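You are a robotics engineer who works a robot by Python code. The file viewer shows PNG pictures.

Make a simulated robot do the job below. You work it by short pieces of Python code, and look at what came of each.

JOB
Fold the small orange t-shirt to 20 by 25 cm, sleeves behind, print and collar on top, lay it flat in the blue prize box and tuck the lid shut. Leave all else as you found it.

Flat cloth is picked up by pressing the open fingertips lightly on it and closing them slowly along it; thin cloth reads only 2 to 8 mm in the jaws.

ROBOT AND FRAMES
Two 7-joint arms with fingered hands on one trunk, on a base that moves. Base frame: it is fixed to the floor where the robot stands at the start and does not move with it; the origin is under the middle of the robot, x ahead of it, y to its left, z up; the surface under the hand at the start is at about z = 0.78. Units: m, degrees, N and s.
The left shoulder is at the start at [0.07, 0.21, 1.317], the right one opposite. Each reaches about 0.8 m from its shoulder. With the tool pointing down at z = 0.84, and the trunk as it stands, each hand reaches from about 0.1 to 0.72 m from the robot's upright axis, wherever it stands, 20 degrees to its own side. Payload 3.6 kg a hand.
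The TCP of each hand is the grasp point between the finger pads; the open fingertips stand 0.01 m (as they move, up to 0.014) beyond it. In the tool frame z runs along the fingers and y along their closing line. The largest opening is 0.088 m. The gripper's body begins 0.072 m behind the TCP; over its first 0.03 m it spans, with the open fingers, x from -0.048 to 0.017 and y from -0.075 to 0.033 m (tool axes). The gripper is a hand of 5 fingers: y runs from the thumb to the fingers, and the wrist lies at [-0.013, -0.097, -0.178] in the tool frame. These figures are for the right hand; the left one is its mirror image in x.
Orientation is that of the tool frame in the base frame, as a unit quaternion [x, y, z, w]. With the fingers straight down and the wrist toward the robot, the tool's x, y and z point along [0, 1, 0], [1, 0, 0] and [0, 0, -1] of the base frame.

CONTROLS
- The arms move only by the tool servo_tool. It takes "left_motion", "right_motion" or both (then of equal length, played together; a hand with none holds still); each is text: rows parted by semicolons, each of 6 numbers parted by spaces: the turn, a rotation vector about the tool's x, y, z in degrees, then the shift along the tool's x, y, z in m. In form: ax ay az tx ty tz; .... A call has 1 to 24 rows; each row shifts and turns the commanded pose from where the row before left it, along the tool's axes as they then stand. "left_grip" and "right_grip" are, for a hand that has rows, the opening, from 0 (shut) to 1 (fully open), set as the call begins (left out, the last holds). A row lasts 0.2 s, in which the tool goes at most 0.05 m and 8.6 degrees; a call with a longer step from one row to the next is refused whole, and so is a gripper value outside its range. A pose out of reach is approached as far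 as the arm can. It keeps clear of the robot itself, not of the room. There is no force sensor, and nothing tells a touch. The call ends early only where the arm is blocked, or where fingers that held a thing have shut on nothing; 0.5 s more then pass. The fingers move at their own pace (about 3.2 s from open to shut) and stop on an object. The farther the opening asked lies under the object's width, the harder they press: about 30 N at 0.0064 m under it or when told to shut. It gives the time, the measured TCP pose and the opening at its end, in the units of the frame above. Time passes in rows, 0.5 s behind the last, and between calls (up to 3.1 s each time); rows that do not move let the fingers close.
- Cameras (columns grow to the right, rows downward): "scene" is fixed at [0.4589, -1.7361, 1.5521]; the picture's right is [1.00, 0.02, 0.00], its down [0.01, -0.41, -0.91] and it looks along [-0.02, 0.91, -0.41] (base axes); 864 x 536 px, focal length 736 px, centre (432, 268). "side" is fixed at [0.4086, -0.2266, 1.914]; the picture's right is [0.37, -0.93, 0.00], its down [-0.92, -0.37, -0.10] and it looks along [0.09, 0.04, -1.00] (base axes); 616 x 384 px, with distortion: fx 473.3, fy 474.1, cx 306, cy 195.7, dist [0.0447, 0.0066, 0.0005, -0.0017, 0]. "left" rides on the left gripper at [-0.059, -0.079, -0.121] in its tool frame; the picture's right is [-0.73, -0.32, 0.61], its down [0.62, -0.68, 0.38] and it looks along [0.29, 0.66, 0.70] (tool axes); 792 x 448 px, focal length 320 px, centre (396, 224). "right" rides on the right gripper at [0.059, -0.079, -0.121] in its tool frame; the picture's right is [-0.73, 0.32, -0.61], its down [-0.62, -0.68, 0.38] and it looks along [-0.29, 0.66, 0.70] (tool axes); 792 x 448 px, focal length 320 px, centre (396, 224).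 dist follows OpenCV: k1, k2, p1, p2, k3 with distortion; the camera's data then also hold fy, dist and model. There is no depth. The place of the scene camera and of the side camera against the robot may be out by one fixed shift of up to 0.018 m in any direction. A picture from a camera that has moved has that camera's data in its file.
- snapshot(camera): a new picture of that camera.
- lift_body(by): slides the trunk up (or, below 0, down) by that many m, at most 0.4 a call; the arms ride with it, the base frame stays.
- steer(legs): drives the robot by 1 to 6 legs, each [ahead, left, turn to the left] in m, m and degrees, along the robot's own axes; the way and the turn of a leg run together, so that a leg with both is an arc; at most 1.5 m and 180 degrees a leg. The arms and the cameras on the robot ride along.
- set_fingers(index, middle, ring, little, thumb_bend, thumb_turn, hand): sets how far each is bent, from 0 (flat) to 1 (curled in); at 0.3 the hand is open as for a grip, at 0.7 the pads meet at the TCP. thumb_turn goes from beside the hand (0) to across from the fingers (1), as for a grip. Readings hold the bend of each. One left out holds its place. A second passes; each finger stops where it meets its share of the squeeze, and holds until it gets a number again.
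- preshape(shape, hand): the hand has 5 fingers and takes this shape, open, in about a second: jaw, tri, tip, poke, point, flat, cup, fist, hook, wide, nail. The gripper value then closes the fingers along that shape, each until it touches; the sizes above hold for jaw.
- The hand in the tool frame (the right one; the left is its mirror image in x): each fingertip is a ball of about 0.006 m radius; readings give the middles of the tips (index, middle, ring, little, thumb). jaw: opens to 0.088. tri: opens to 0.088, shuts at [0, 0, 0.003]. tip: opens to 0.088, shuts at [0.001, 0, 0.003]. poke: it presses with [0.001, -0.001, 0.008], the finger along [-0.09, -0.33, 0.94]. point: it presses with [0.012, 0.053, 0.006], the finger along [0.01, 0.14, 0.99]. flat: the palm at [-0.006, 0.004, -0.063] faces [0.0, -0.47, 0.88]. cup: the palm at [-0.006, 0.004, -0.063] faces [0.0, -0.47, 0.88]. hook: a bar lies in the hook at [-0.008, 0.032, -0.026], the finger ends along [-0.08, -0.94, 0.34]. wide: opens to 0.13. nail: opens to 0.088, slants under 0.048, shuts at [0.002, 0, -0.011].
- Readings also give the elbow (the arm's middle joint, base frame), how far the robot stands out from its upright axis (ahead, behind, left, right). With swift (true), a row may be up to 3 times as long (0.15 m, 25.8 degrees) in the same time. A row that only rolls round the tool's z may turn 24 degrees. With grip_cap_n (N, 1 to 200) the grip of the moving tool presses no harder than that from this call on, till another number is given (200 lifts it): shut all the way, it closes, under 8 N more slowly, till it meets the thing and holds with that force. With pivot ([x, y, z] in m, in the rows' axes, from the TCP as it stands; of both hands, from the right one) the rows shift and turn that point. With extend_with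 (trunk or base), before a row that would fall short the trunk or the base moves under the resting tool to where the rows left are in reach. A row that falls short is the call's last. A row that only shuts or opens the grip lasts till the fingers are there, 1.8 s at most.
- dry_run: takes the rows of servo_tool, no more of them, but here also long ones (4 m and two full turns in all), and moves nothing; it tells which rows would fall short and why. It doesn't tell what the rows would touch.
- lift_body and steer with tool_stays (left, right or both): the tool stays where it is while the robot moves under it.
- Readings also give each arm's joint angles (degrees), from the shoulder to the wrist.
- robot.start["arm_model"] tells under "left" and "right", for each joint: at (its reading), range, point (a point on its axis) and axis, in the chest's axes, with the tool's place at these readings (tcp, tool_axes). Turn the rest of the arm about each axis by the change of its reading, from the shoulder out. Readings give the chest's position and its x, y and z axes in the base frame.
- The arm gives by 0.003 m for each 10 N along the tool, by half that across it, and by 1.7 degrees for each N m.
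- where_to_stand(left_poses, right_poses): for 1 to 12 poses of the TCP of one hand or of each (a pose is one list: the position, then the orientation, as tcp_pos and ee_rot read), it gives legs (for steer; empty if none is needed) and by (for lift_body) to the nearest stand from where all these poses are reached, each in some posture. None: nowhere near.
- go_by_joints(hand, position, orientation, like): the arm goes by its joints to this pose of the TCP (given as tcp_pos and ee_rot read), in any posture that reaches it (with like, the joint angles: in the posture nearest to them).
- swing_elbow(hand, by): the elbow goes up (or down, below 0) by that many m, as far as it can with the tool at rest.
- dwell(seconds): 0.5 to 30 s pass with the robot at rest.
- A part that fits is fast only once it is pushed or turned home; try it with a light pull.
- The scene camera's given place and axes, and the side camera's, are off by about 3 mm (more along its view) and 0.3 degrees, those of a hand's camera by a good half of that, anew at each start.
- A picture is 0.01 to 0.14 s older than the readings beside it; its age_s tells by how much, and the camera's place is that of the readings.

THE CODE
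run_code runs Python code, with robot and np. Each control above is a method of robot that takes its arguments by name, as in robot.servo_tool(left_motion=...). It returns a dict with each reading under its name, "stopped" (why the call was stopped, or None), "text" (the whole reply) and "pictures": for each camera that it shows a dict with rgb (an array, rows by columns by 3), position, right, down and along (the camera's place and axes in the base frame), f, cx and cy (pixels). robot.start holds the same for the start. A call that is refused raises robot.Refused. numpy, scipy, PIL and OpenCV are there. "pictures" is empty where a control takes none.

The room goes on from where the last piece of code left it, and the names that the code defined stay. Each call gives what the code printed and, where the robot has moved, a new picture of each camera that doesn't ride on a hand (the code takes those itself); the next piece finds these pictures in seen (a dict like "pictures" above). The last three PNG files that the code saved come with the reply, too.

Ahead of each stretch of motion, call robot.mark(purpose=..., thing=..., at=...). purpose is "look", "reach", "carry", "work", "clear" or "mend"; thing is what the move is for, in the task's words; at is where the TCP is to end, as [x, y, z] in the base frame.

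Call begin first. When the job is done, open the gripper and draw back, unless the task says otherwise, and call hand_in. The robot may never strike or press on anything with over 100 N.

Request:
begin()

```text
The code runs in /workdir/runs/start0.
clock: 0.0
left_tcp_pos: [0.528, 0.2091, 0.9663]
left_ee_rot: [0.707, 0.707, -0.001, -0.001]
left_grip_width: 0.0877
left_shape: jaw
left_bend: [0.3, 0.3, 0.3, 0.3, 0.3, 0.97]
left_fingertips: [[-0.0048, 0.0489, 0.0021], [0.009, 0.0508, 0.0031], [0.0232, 0.0496, 0.0001], [0.0365, 0.0487, -0.0161], [0.0001, -0.0497, 0.0011]]
left_joint angles: [16.0, 25.5, -19.0, 108.0, 15.5, -79.3, 24.9]
left_elbow: [0.174, 0.334, 1.055]
right_tcp_pos: [0.396, -0.533, 0.9427]
right_ee_rot: [0.707, 0.707, 0.001, 0.001]
right_grip_width: 0.0877
right_shape: jaw
right_bend: [0.3, 0.3, 0.3, 0.3, 0.3, 0.97]
right_fingertips: [[0.0052, 0.0489, 0.002], [-0.0091, 0.0498, 0.003], [-0.0231, 0.0505, -0.0002], [-0.0355, 0.0476, -0.0159], [-0.0001, -0.0501, 0.0003]]
right_joint angles: [-17.3, 42.3, 31.3, 94.4, 58.3, -62.8, -21.8]
right_elbow: [0.029, -0.428, 1.103]
trunk travel left (down, up): [-0.853, 0.087]
robot x, y, heading: [0.002, -0.003, 0.1]
stands out: [0.59, 0.27, 0.4, 0.59]
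chest position: [0.0022, -0.0012, 1.3171]
chest axes: [[1.0, 0.0, -0.0017], [0.0, 1.0, 0.0009], [0.0017, -0.0009, 1.0]]
at 0 s; pictures: scene, side
```

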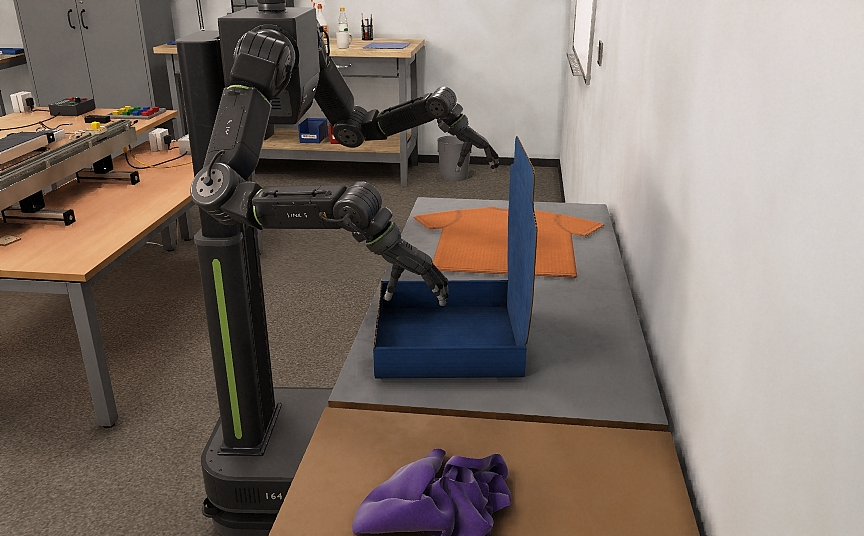

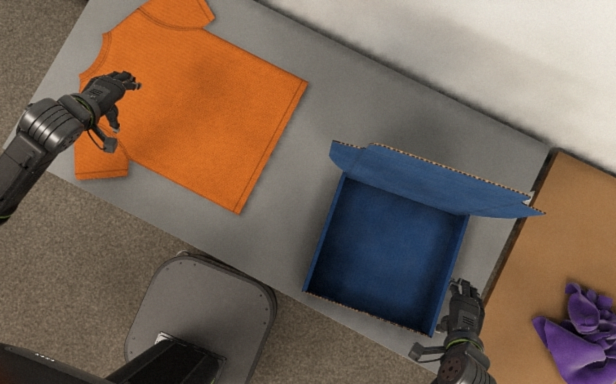

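```python
import numpy as np, cv2
from PIL import Image
print(robot.start.keys())
for k,v in robot.start.items():
    if k not in ('pictures','text'): print(k, v)
P={}
for c in ['scene','side','left','right']:
    r=robot.snapshot(camera=c)
    P[c]=r['pictures'][c]
    print(c,{k:v for k,v in P[c].items() if k!='rgb'})
def save(p,name,scale=2,box=None):
    im=Image.fromarray(p['rgb'] if isinstance(p,dict) else p)
    if box: im=im.crop(box)
    im=im.resize((int(im.width*scale),int(im.height*scale)),Image.LANCZOS)
    im.save(name)
save(P['side'],'side.png',2.5)
save(P['left'],'left.png',2)
save(P['right'],'right.png',2)
```

```text
dict_keys(['stopped', 'text', 'clock', 'left_tcp_pos', 'left_ee_rot', 'left_grip_width', 'left_shape', 'left_bend', 'left_fingertips', 'left_joint angles', 'left_elbow', 'right_tcp_pos', 'right_ee_rot', 'right_grip_width', 'right_shape', 'right_bend', 'right_fingertips', 'right_joint angles', 'right_elbow', 'trunk travel left (down, up)', 'robot x, y, heading', 'stands out', 'chest position', 'chest axes', 'pictures', 'arm_model'])
stopped None
clock 0.0
left_tcp_pos [0.528, 0.2091, 0.9663]
left_ee_rot [0.707, 0.707, -0.001, -0.001]
left_grip_width 0.0877
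left_shape jaw
left_bend [0.3, 0.3, 0.3, 0.3, 0.3, 0.97]
left_fingertips [[-0.0048, 0.0489, 0.0021], [0.009, 0.0508, 0.0031], [0.0232, 0.0496, 0.0001], [0.0365, 0.0487, -0.0161], [0.0001, -0.0497, 0.0011]]
left_joint angles [16.0, 25.5, -19.0, 108.0, 15.5, -79.3, 24.9]
left_elbow [0.174, 0.334, 1.055]
right_tcp_pos [0.396, -0.533, 0.9427]
right_ee_rot [0.707, 0.707, 0.001, 0.001]
right_grip_width 0.0877
right_shape jaw
right_bend [0.3, 0.3, 0.3, 0.3, 0.3, 0.97]
right_fingertips [[0.0052, 0.0489, 0.002], [-0.0091, 0.0498, 0.003], [-0.0231, 0.0505, -0.0002], [-0.0355, 0.0476, -0.0159], [-0.0001, -0.0501, 0.0003]]
right_joint angles [-17.3, 42.3, 31.3, 94.4, 58.3, -62.8, -21.8]
right_elbow [0.029, -0.428, 1.103]
trunk travel left (down, up) [-0.853, 0.087]
robot x, y, heading [0.002, -0.003, 0.1]
stands out [0.59, 0.27, 0.4, 0.59]
chest position [0.0022, -0.0012, 1.3171]
chest axes [[1.0, 0.0, -0.0017], [0.0, 1.0, 0.0009], [0.0017, -0.0009, 1.0]]
arm_model {'left': {'at': [16.05, 25.46, -19.04, 108.0, 15.51, -79.28, 24.86], 'range': [[-66.0, 170.0], [-23.0, 147.0], [-147.0, 147.0], [2.0, 144.0], [-164.0, 164.0], [-81.0, 81.0], [-172.0, 172.0]], 'point': [[0.0678, 0.1435, 0.0001], [0.0678, 0.2115, 0.0001], [0.0909, 0.2509, -0.0798], [0.1724, 0.3345, -0.2624], [0.2646, 0.3053, -0.2489], [0.4276, 0.2236, -0.1716], [0.4608, 0.2236, -0.2155]], 'axis': [[0.0, -1.0, 0.0009], [0.9606, 0.0002, 0.278], [-0.251, -0.4291, 0.8677], [-0.2003, -0.8539, -0.4803], [-0.8231, 0.4126, -0.3902], [-0.3352, -0.9076, -0.2527], [-0.6035, 0.0009, 0.7973]], 'slides': [False, False, False, False, False, False, False], 'tcp': [0.5248, 0.2108, -0.3492], 'tool_axes': [[0.0, 1.0, -0.0011], [1.0, 0.0, 0.0022], [0.0022, -0.0011, -1.0]]}, 'right': {'at': [-17.26, 42.26, 31.3, 94.43, 58.27, -62.79, -21.83], 'range':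 [[-66.0, 170.0], [-23.0, 147.0], [-147.0, 147.0], [2.0, 144.0], [-164.0, 164.0], [-81.0, 81.0], [-172.0, 172.0]], 'point': [[0.0678, -0.1412, 0.0004], [0.0678, -0.2091, 0.0004], [0.0477, -0.2711, -0.0646], [0.0276, -0.4268, -0.2139], [0.1103, -0.4781, -0.2216], [0.2952, -0.5437, -0.1946], [0.3285, -0.5437, -0.2384]], 'axis': [[0.0, -1.0, 0.0009], [-0.9554, 0.0003, 0.2952], [-0.2185, -0.6731, -0.7066], [-0.3267, -0.6318, 0.7029], [0.9336, -0.3313, 0.1361], [-0.2967, -0.9283, -0.2242], [0.6054, -0.0013, -0.7959]], 'slides': [False, False, False, False, False, False, False], 'tcp': [0.3929, -0.5313, -0.372], 'tool_axes': [[0.0008, 1.0, -0.001], [1.0, -0.0008, 0.0045], [0.0045, -0.001, -1.0]]}}
scene {'position': array([ 0.4589, -1.7361,  1.5521]), 'right': array([0.9998, 0.0201, 0.    ]), 'down': array([ 0.0082, -0.4062, -0.9138]), 'along': array([-0.0183,  0.9136, -0.4062]), 'f': 736.3, 'cx': 432.0, 'cy': 268.0, 'age_s': 0.094}
side {'position': array([ 0.4086, -0.2266,  1.914 ]), 'right': array([ 0.3721, -0.9282,  0.    ]), 'down': array([-0.9236, -0.3703, -0.0991]), 'along': array([ 0.092 ,  0.0369, -0.9951]), 'f': 473.3, 'cx': 306.0, 'cy': 195.7, 'fy': 474.1, 'dist': array([ 0.0447,  0.0066,  0.0005, -0.0017,  0.    ]), 'model': 'radial', 'age_s': 0.094}
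left {'position': array([0.4499, 0.1511, 1.0875]), 'right': array([-0.324 , -0.7251, -0.6076]), 'down': array([-0.6818,  0.6242, -0.3814]), 'along': array([ 0.6559,  0.2907, -0.6966]), 'f': 319.8, 'cx': 396.0, 'cy': 224.0, 'age_s': 0.079}
right {'position': array([ 0.3167, -0.4748,  1.0634]), 'right': array([ 0.3221, -0.7271,  0.6063]), 'down': array([-0.6815, -0.6226, -0.3847]), 'along': array([ 0.6572, -0.2893, -0.6961]), 'f': 319.8, 'cx': 396.0, 'cy': 224.0, 'age_s': 0.084}
at 0 s; pictures: side.png, left.png, right.png
```

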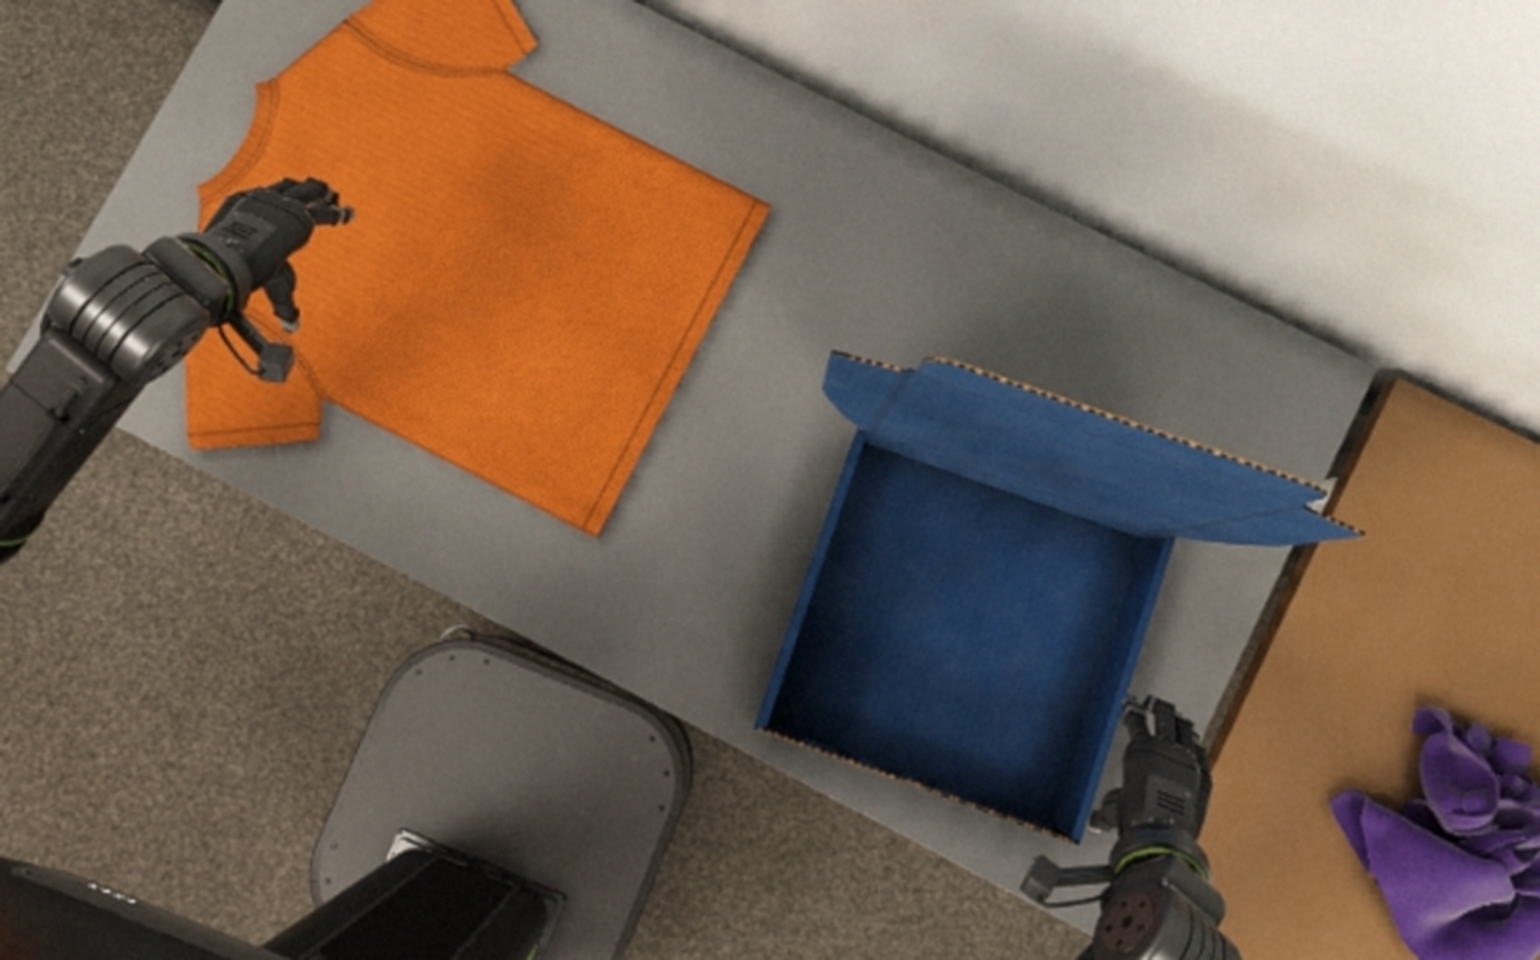

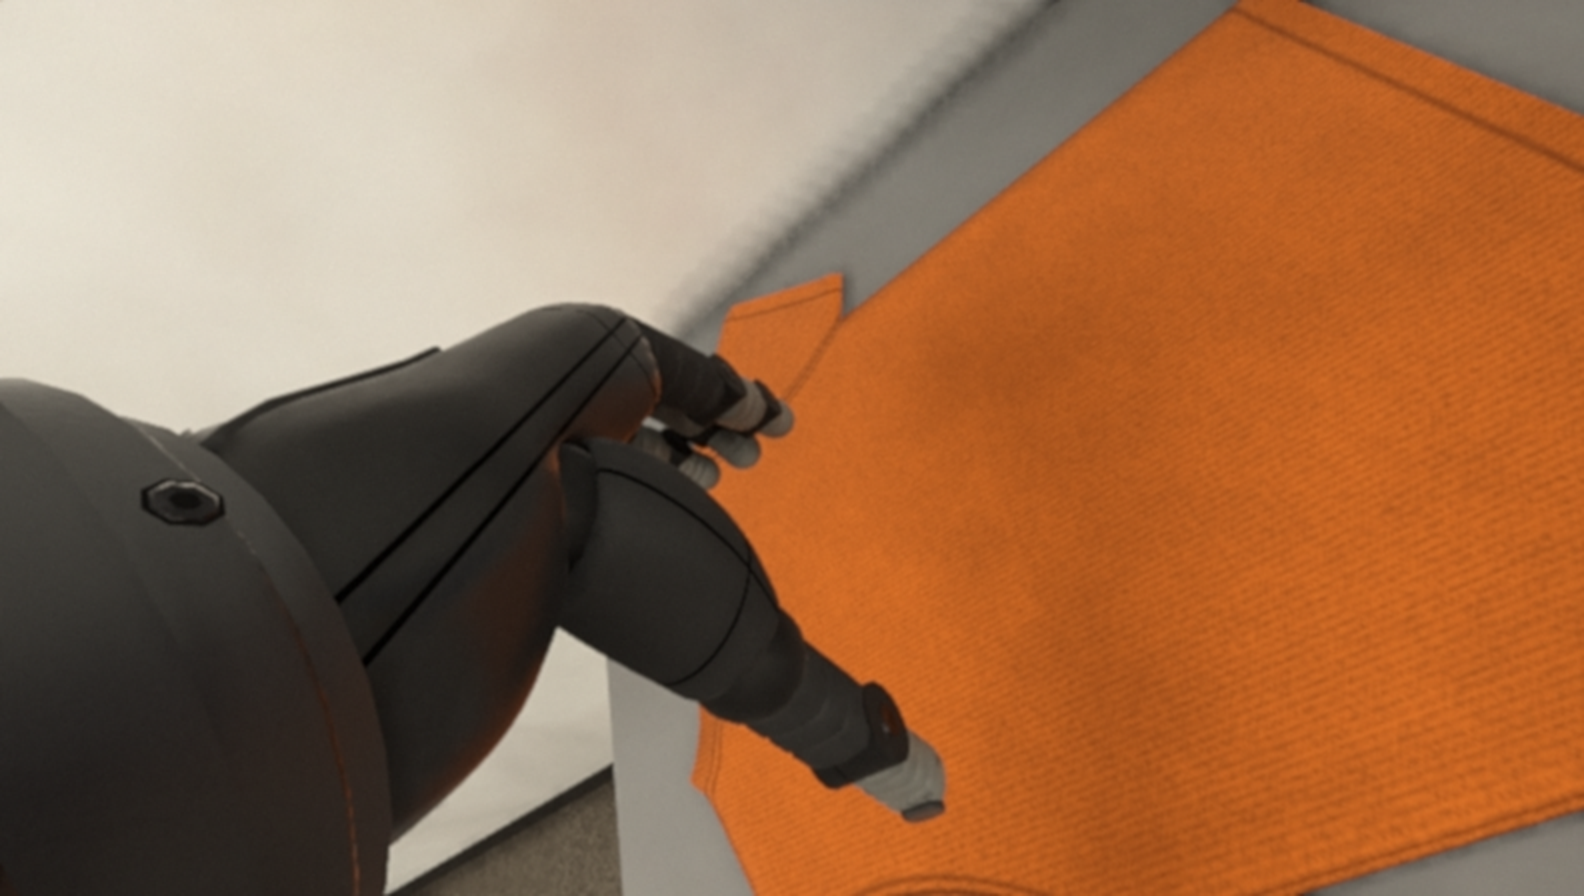

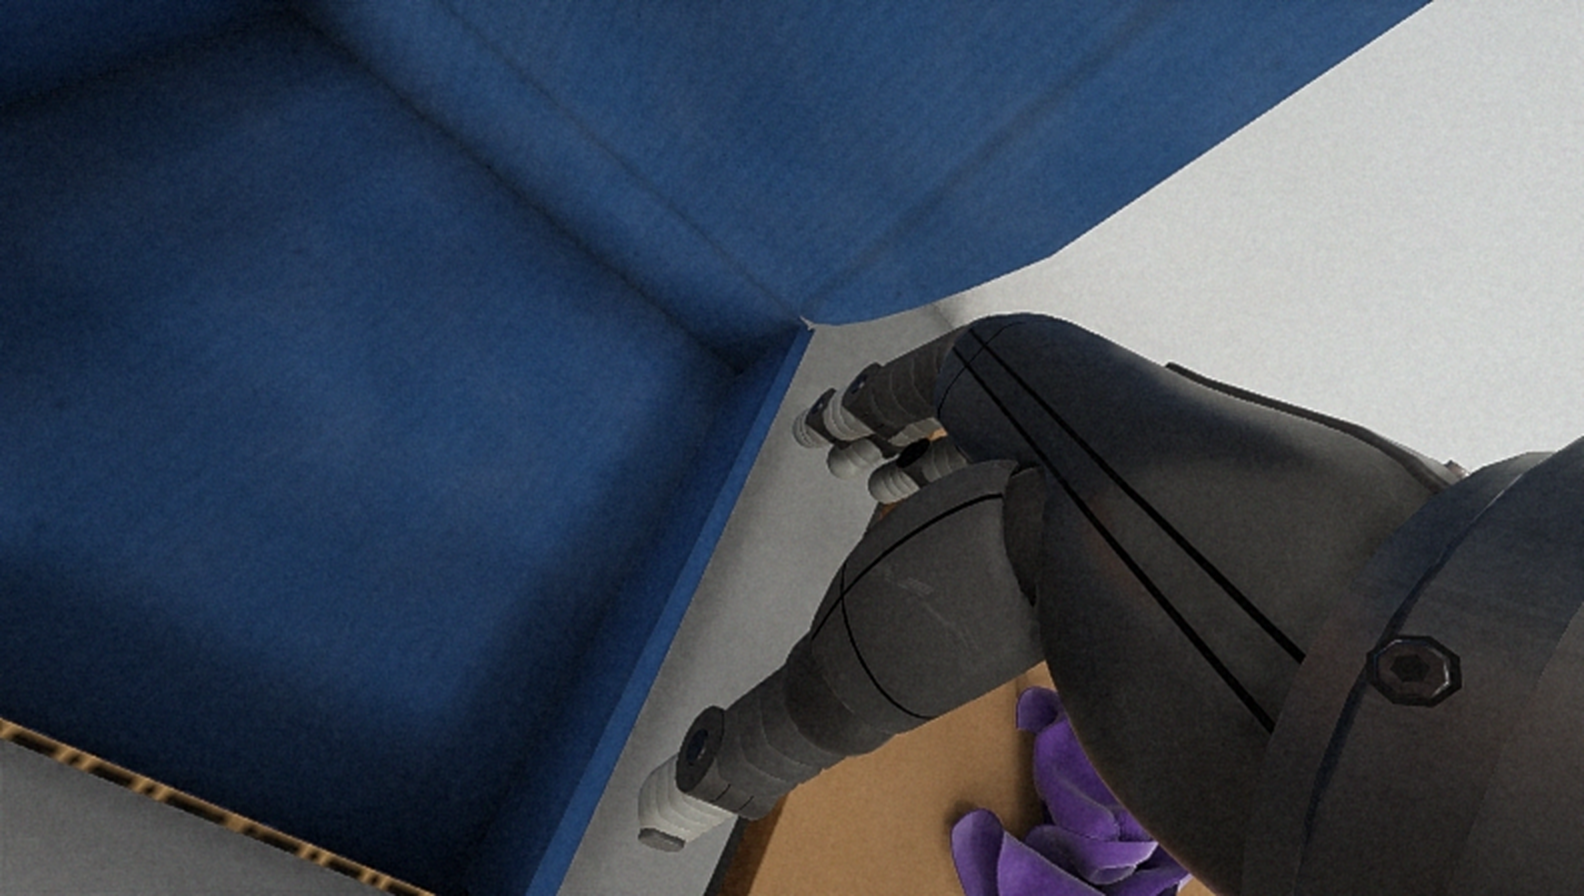

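```python
def proj(p,X):
    X=np.atleast_2d(np.array(X,float)); d=X-p['position']
    x=d@p['right']; y=d@p['down']; z=d@p['along']
    x=x/z;y=y/z
    if 'dist' in p:
        k1,k2,p1,p2,k3=p['dist']; r2=x*x+y*y
        f=1+k1*r2+k2*r2**2+k3*r2**3
        x,y=x*f+2*p1*x*y+p2*(r2+2*x*x), y*f+p1*(r2+2*y*y)+2*p2*x*y
    return np.stack([p['cx']+p['f']*x,p['cy']+p.get('fy',p['f'])*y],-1)
def ray(p,u,v):
    x=(u-p['cx'])/p['f']; y=(v-p['cy'])/p.get('fy',p['f'])
    if 'dist' in p:
        x,y=cv2.undistortPoints(np.array([[[x,y]]],float),np.eye(3),np.array(p['dist']))[0,0]
    d=p['along']+x*p['right']+y*p['down']
    return d/np.linalg.norm(d)
def onz(p,u,v,z):
    d=ray(p,u,v); return p['position']+d*(z-p['position'][2])/d[2]
def tri(obs):
    A=np.zeros((3,3));b=np.zeros(3)
    for p,u,v in obs:
        d=ray(p,u,v);M=np.eye(3)-np.outer(d,d);A+=M;b+=M@p['position']
    X=np.linalg.solve(A,b)
    return X,[np.round(proj(p,X)[0]-[u,v],1) for p,u,v in obs]
from PIL import ImageDraw
def ortho(p,name,z=0.78,xr=(0.2,0.9),yr=(-0.7,0.55),res=0.001,grid=0.05):
    # up = +x, left = +y
    xs=np.arange(xr[1],xr[0],-res); ys=np.arange(yr[1],yr[0],-res)
    Y,X=np.meshgrid(ys,xs)
    pts=np.stack([X.ravel(),Y.ravel(),np.full(X.size,z)],1)
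    uv=proj(p,pts).astype(np.float32)
    uv[((pts-p['position'])@p['along'])<0]=-10
    im=cv2.remap(p['rgb'],uv[:,0].reshape(X.shape)-0.5,uv[:,1].reshape(X.shape)-0.5,cv2.INTER_CUBIC)
    I=Image.fromarray(im); D=ImageDraw.Draw(I,'RGBA')
    if grid:
        for x in np.arange(np.ceil(xr[0]/grid)*grid,xr[1],grid):
            r=(xr[1]-x)/res; D.line([(0,r),(I.width,r)],fill=(255,255,255,60)); D.text((2,r),'%.2f'%x,fill=(255,255,0,255))
        for y in np.arange(np.ceil(yr[0]/grid)*grid,yr[1],grid):
            c=(yr[1]-y)/res; D.line([(c,0),(c,I.height)],fill=(255,255,255,60)); D.text((c+2,2),'%.2f'%y,fill=(255,255,0,255))
    if name: I.save(name)
    return im
ortho(P['side'],'o1.png')
save(P['scene'],'scene.png',4,(350,110,680,420))
ortho(P['scene'],'o2.png')
```

```text
at 0 s; pictures: o1.png, scene.png, o2.png
```

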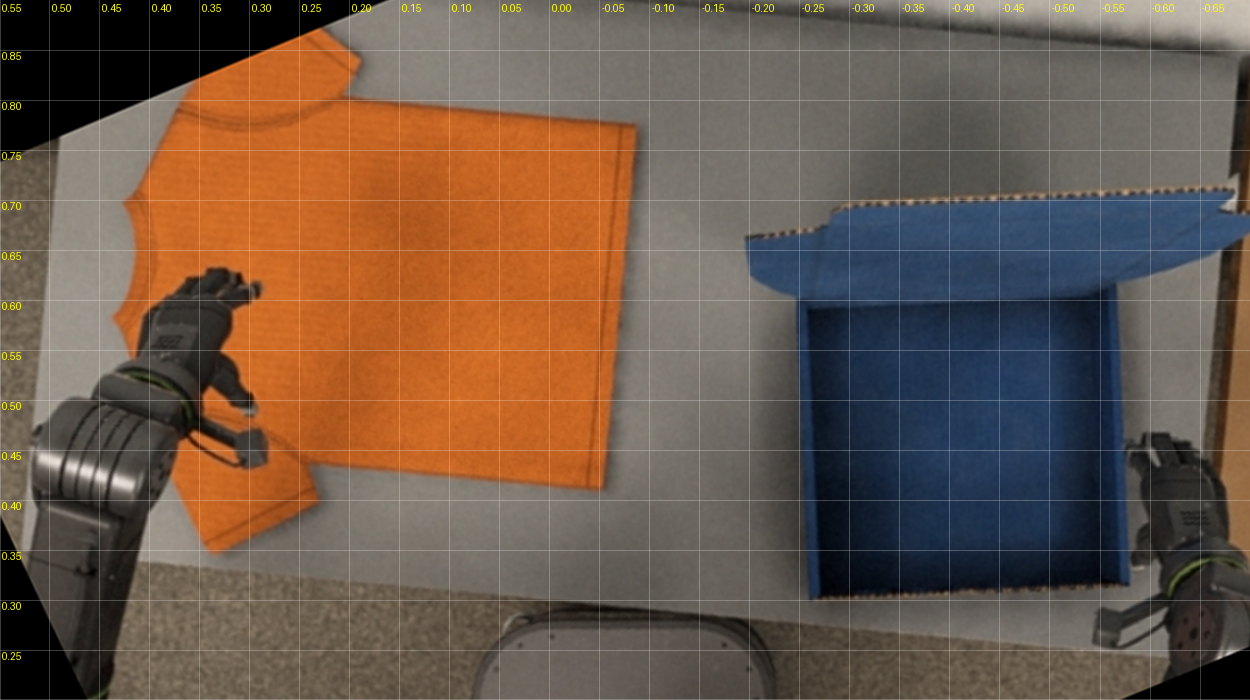

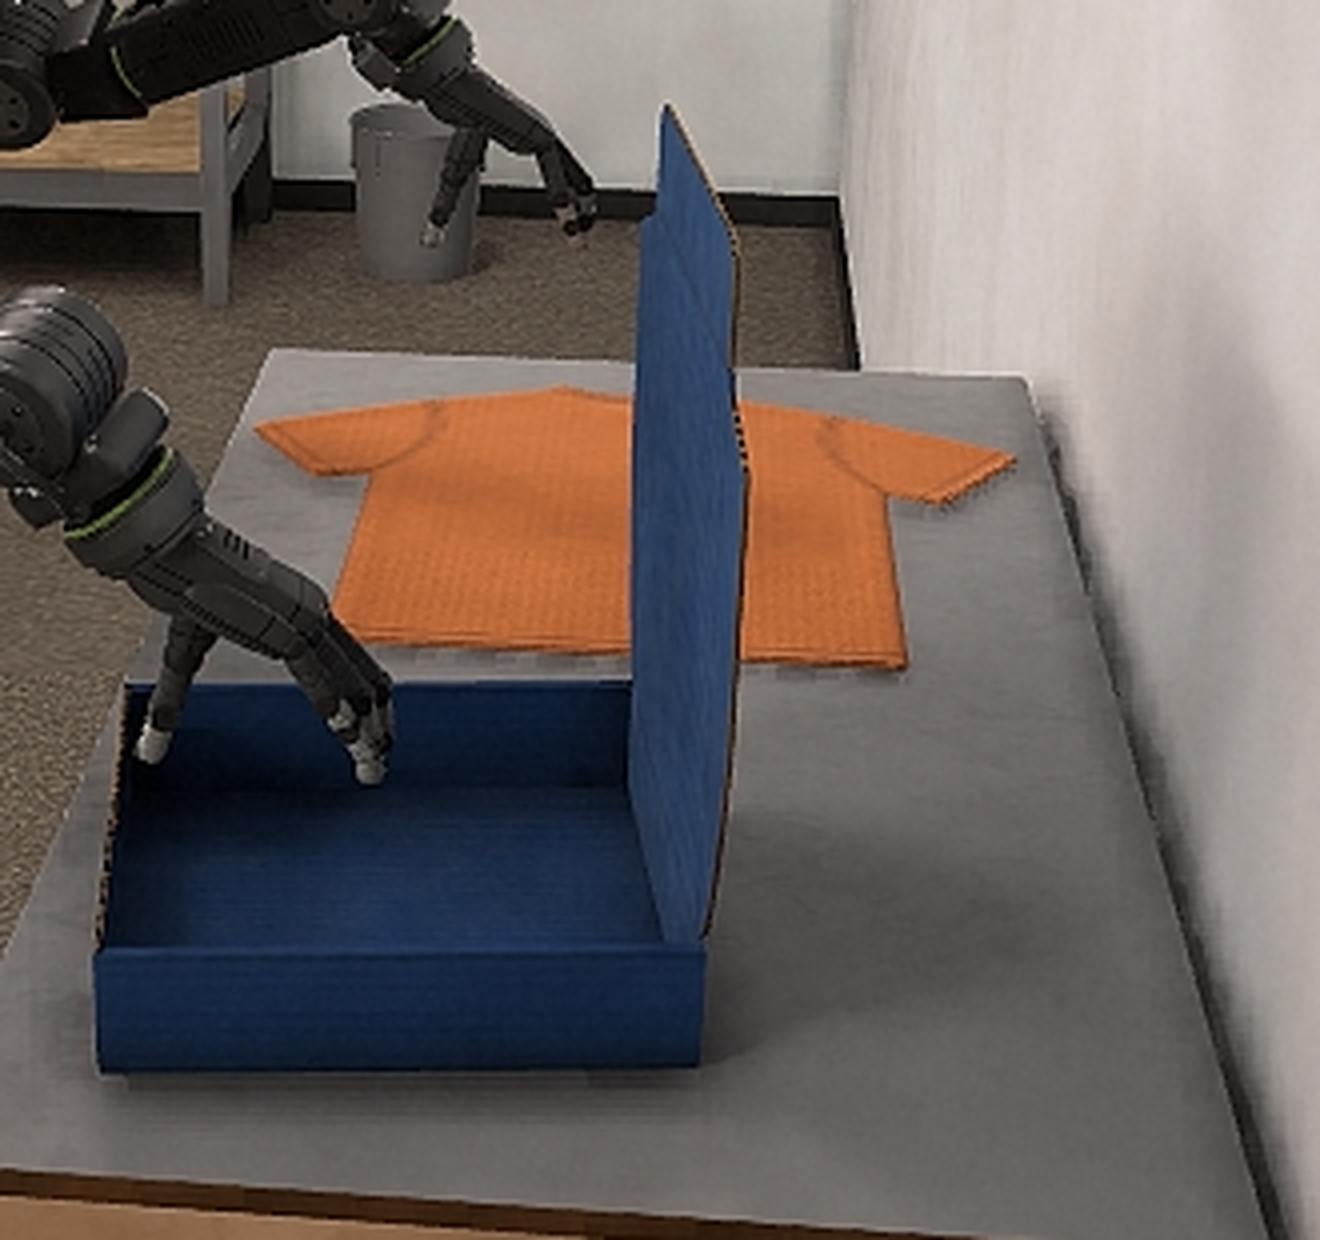

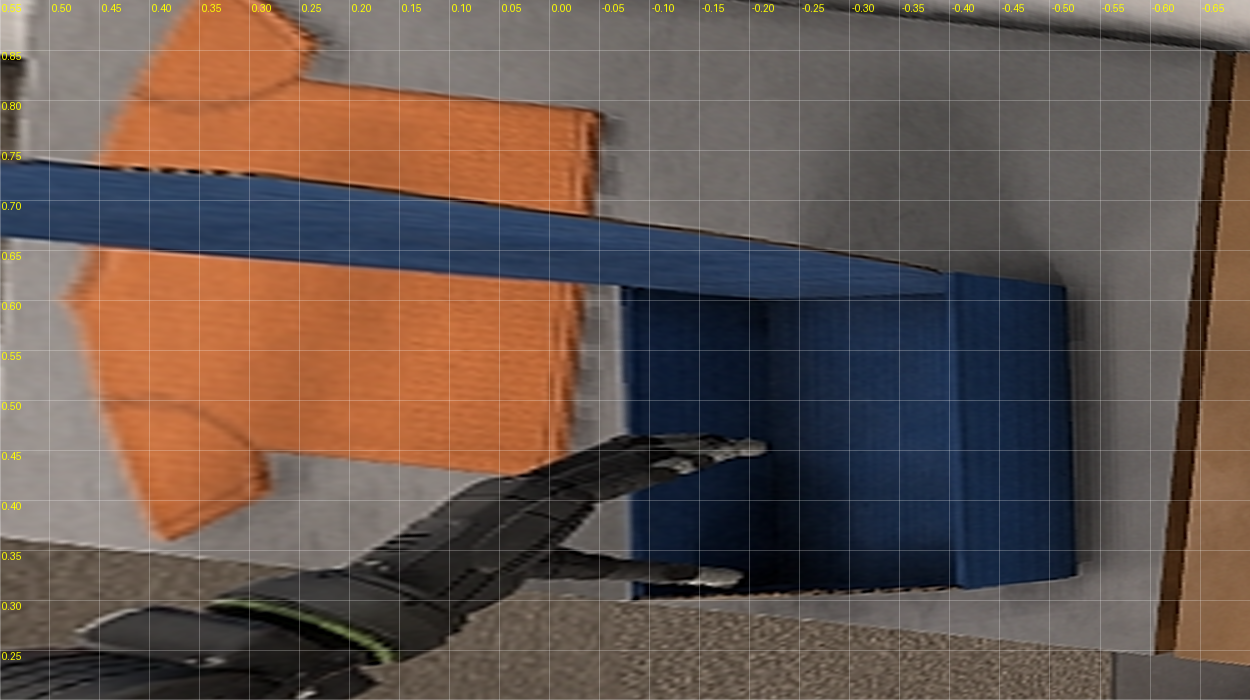

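```python
from scipy.spatial.transform import Rotation as Rot
S=robot.start
def pose(r,h): return np.array(r[h+'_tcp_pos']),Rot.from_quat(r[h+'_ee_rot'])
def tips(r,h):
    p,R=pose(r,h); return p+R.apply(np.array(r[h+'_fingertips']))
def avg(cam,n=6):
    ps=[robot.snapshot(camera=cam)['pictures'][cam] for _ in range(n)]
    p=dict(ps[0]); p['rgb']=np.mean([q['rgb'].astype(float) for q in ps],0).round().astype(np.uint8); return p
def crop(p,c,w,h=None,s=8,marks=None,gamma=1.0,ticks=10):
    h=h or w
    x0=int(round(c[0]-w/2));y0=int(round(c[1]-h/2))
    a=(255*(p['rgb']/255.)**gamma).astype(np.uint8)
    I=Image.fromarray(a).crop((x0,y0,x0+w,y0+h)).resize((int(w*s),int(h*s)),Image.BICUBIC)
    D=ImageDraw.Draw(I)
    if ticks:
        for x in range((x0//ticks+1)*ticks,x0+w,ticks): D.line([((x-x0)*s,0),((x-x0)*s,6)],fill='yellow'); D.text(((x-x0)*s+2,6),str(x),fill='yellow')
        for y in range((y0//ticks+1)*ticks,y0+h,ticks): D.line([(0,(y-y0)*s),(6,(y-y0)*s)],fill='yellow'); D.text((8,(y-y0)*s-4),str(y),fill='yellow')
    if marks is not None:
        for u,v in marks:
            u=(u-x0)*s;v=(v-y0)*s; D.ellipse([u-3,v-3,u+3,v+3],outline='red')
    return I
def tile(ims,name,cols=2):
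    w=max(i.width for i in ims);h=max(i.height for i in ims);rows=(len(ims)+cols-1)//cols
    T=Image.new('RGB',(w*cols,h*rows))
    for k,i in enumerate(ims): T.paste(i,((k%cols)*w,(k//cols)*h))
    T.save(name)
for c in P: P[c]=avg(c)
P0=dict(P)
ims=[]
for c in ['scene','side']:
    for h in ['left','right']:
        m=proj(P[c],tips(S,h)); print(c,h,m.round(1).tolist())
        ims.append(crop(P[c],(m[0]+m[4])/2,80,s=8,marks=m,gamma=0.7))
tile(ims,'a.png')
ims=[]
for h in ['left','right']:
    m=proj(P[h],tips(S,h)); ims.append(crop(P[h],(396,300),300,s=2.5,marks=m,ticks=50))
tile(ims,'b.png')
```

```text
scene left [[489.5, 176.4], [489.9, 175.3], [489.3, 172.8], [488.9, 165.7], [453.4, 175.3]]
scene right [[437.6, 304.8], [438.0, 308.9], [438.3, 310.8], [436.6, 306.2], [383.5, 304.9]]
side left [[141.0, 87.6], [135.2, 84.4], [128.0, 81.9], [118.6, 77.0], [118.8, 130.5]]
side right [[451.0, 282.2], [457.7, 284.5], [464.9, 287.0], [473.1, 291.6], [436.8, 330.2]]
at 0 s; pictures: a.png, b.png
```

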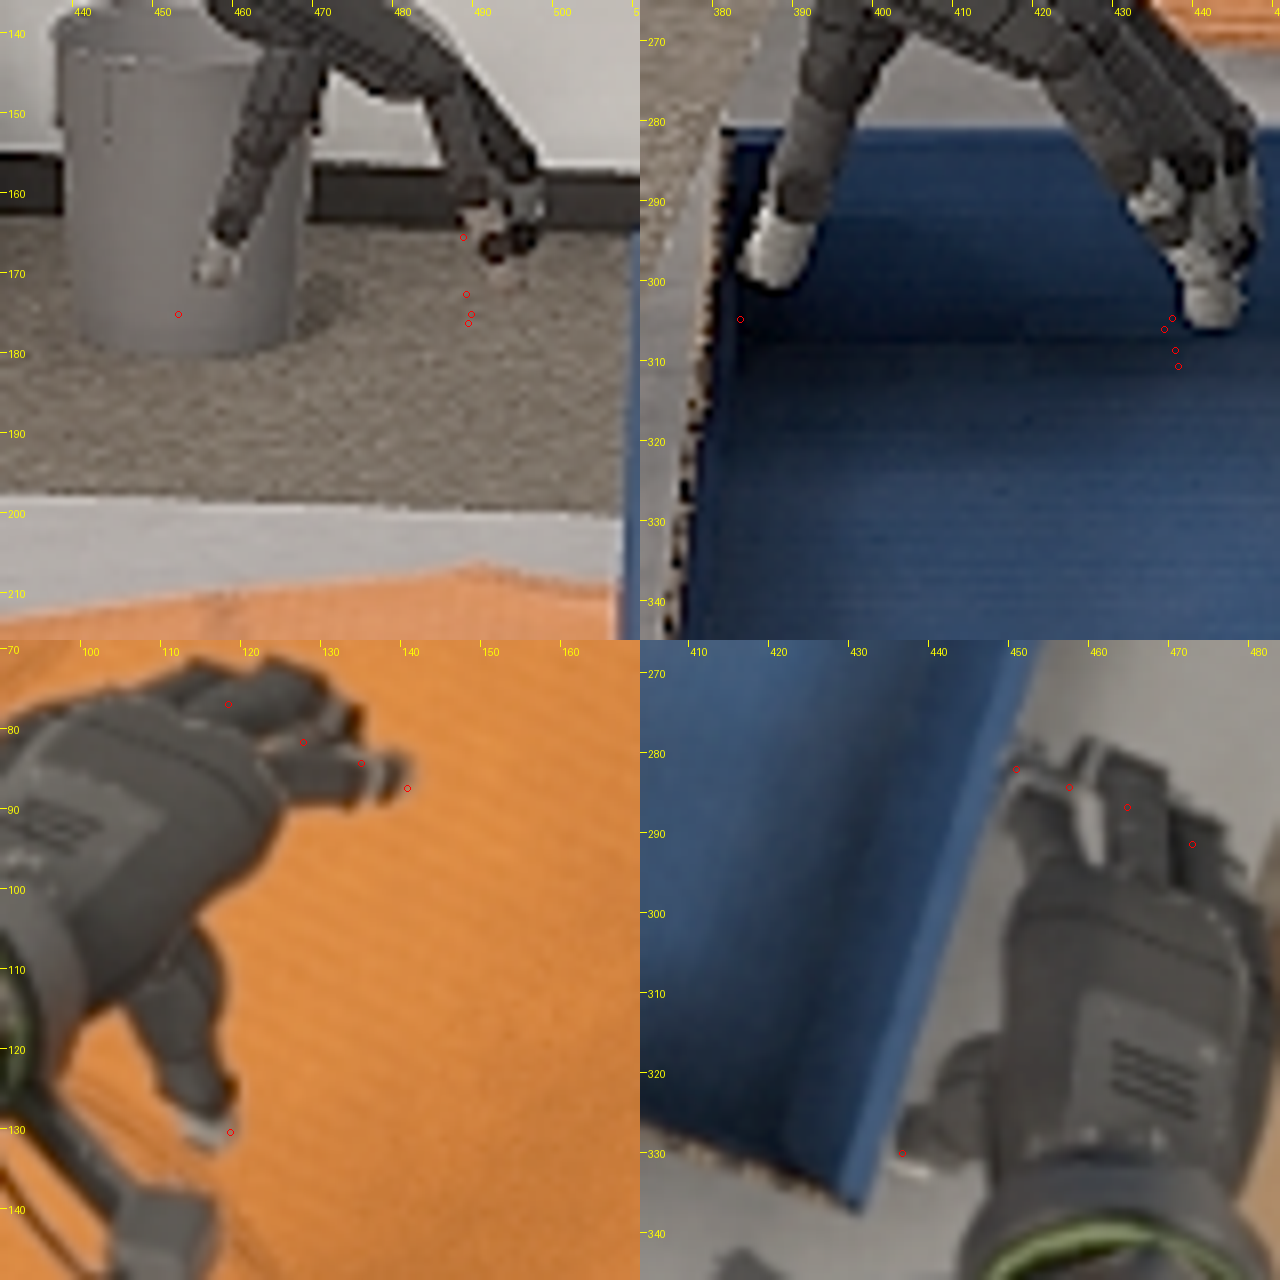

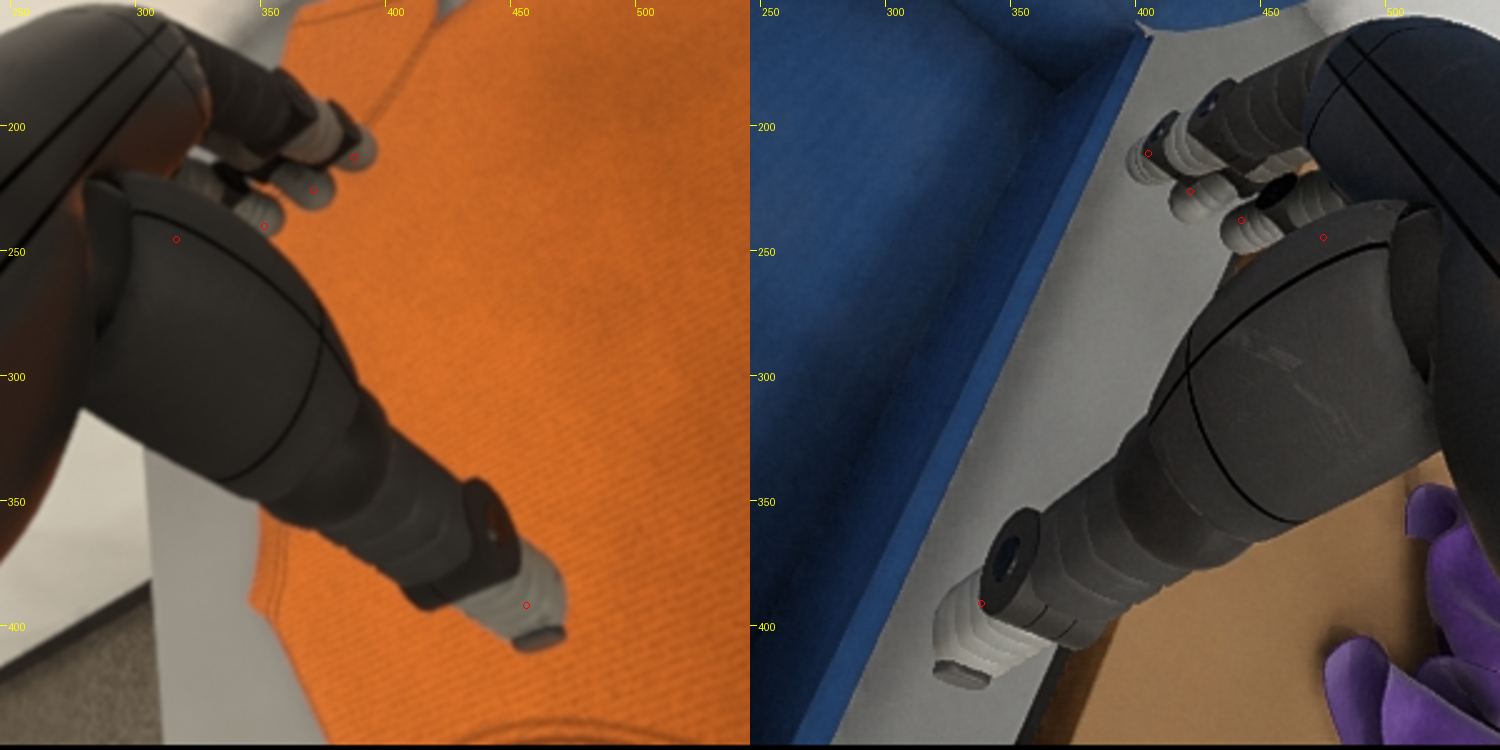

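```python
tile([crop(P['side'],(130,60),160,120,s=5),crop(P['side'],(250,60),160,120,s=5),crop(P['side'],(130,160),160,120,s=5),crop(P['side'],(250,170),160,120,s=5)],'a.png')
tile([crop(P['scene'],(460,240),110,90,s=7),crop(P['scene'],(560,240),110,90,s=7),crop(P['scene'],(400,330),110,110,s=7,gamma=.7),crop(P['scene'],(520,330),110,110,s=7,gamma=.7)],'b.png')
tile([crop(P['left'],(400,160),100,80,s=7),crop(P['left'],(640,30),100,80,s=7),crop(P['left'],(340,400),100,80,s=7),crop(P['right'],(390,170),100,80,s=7,gamma=.6)],'c.png')
```

```text
at 0 s; pictures: a.png, b.png, c.png
```

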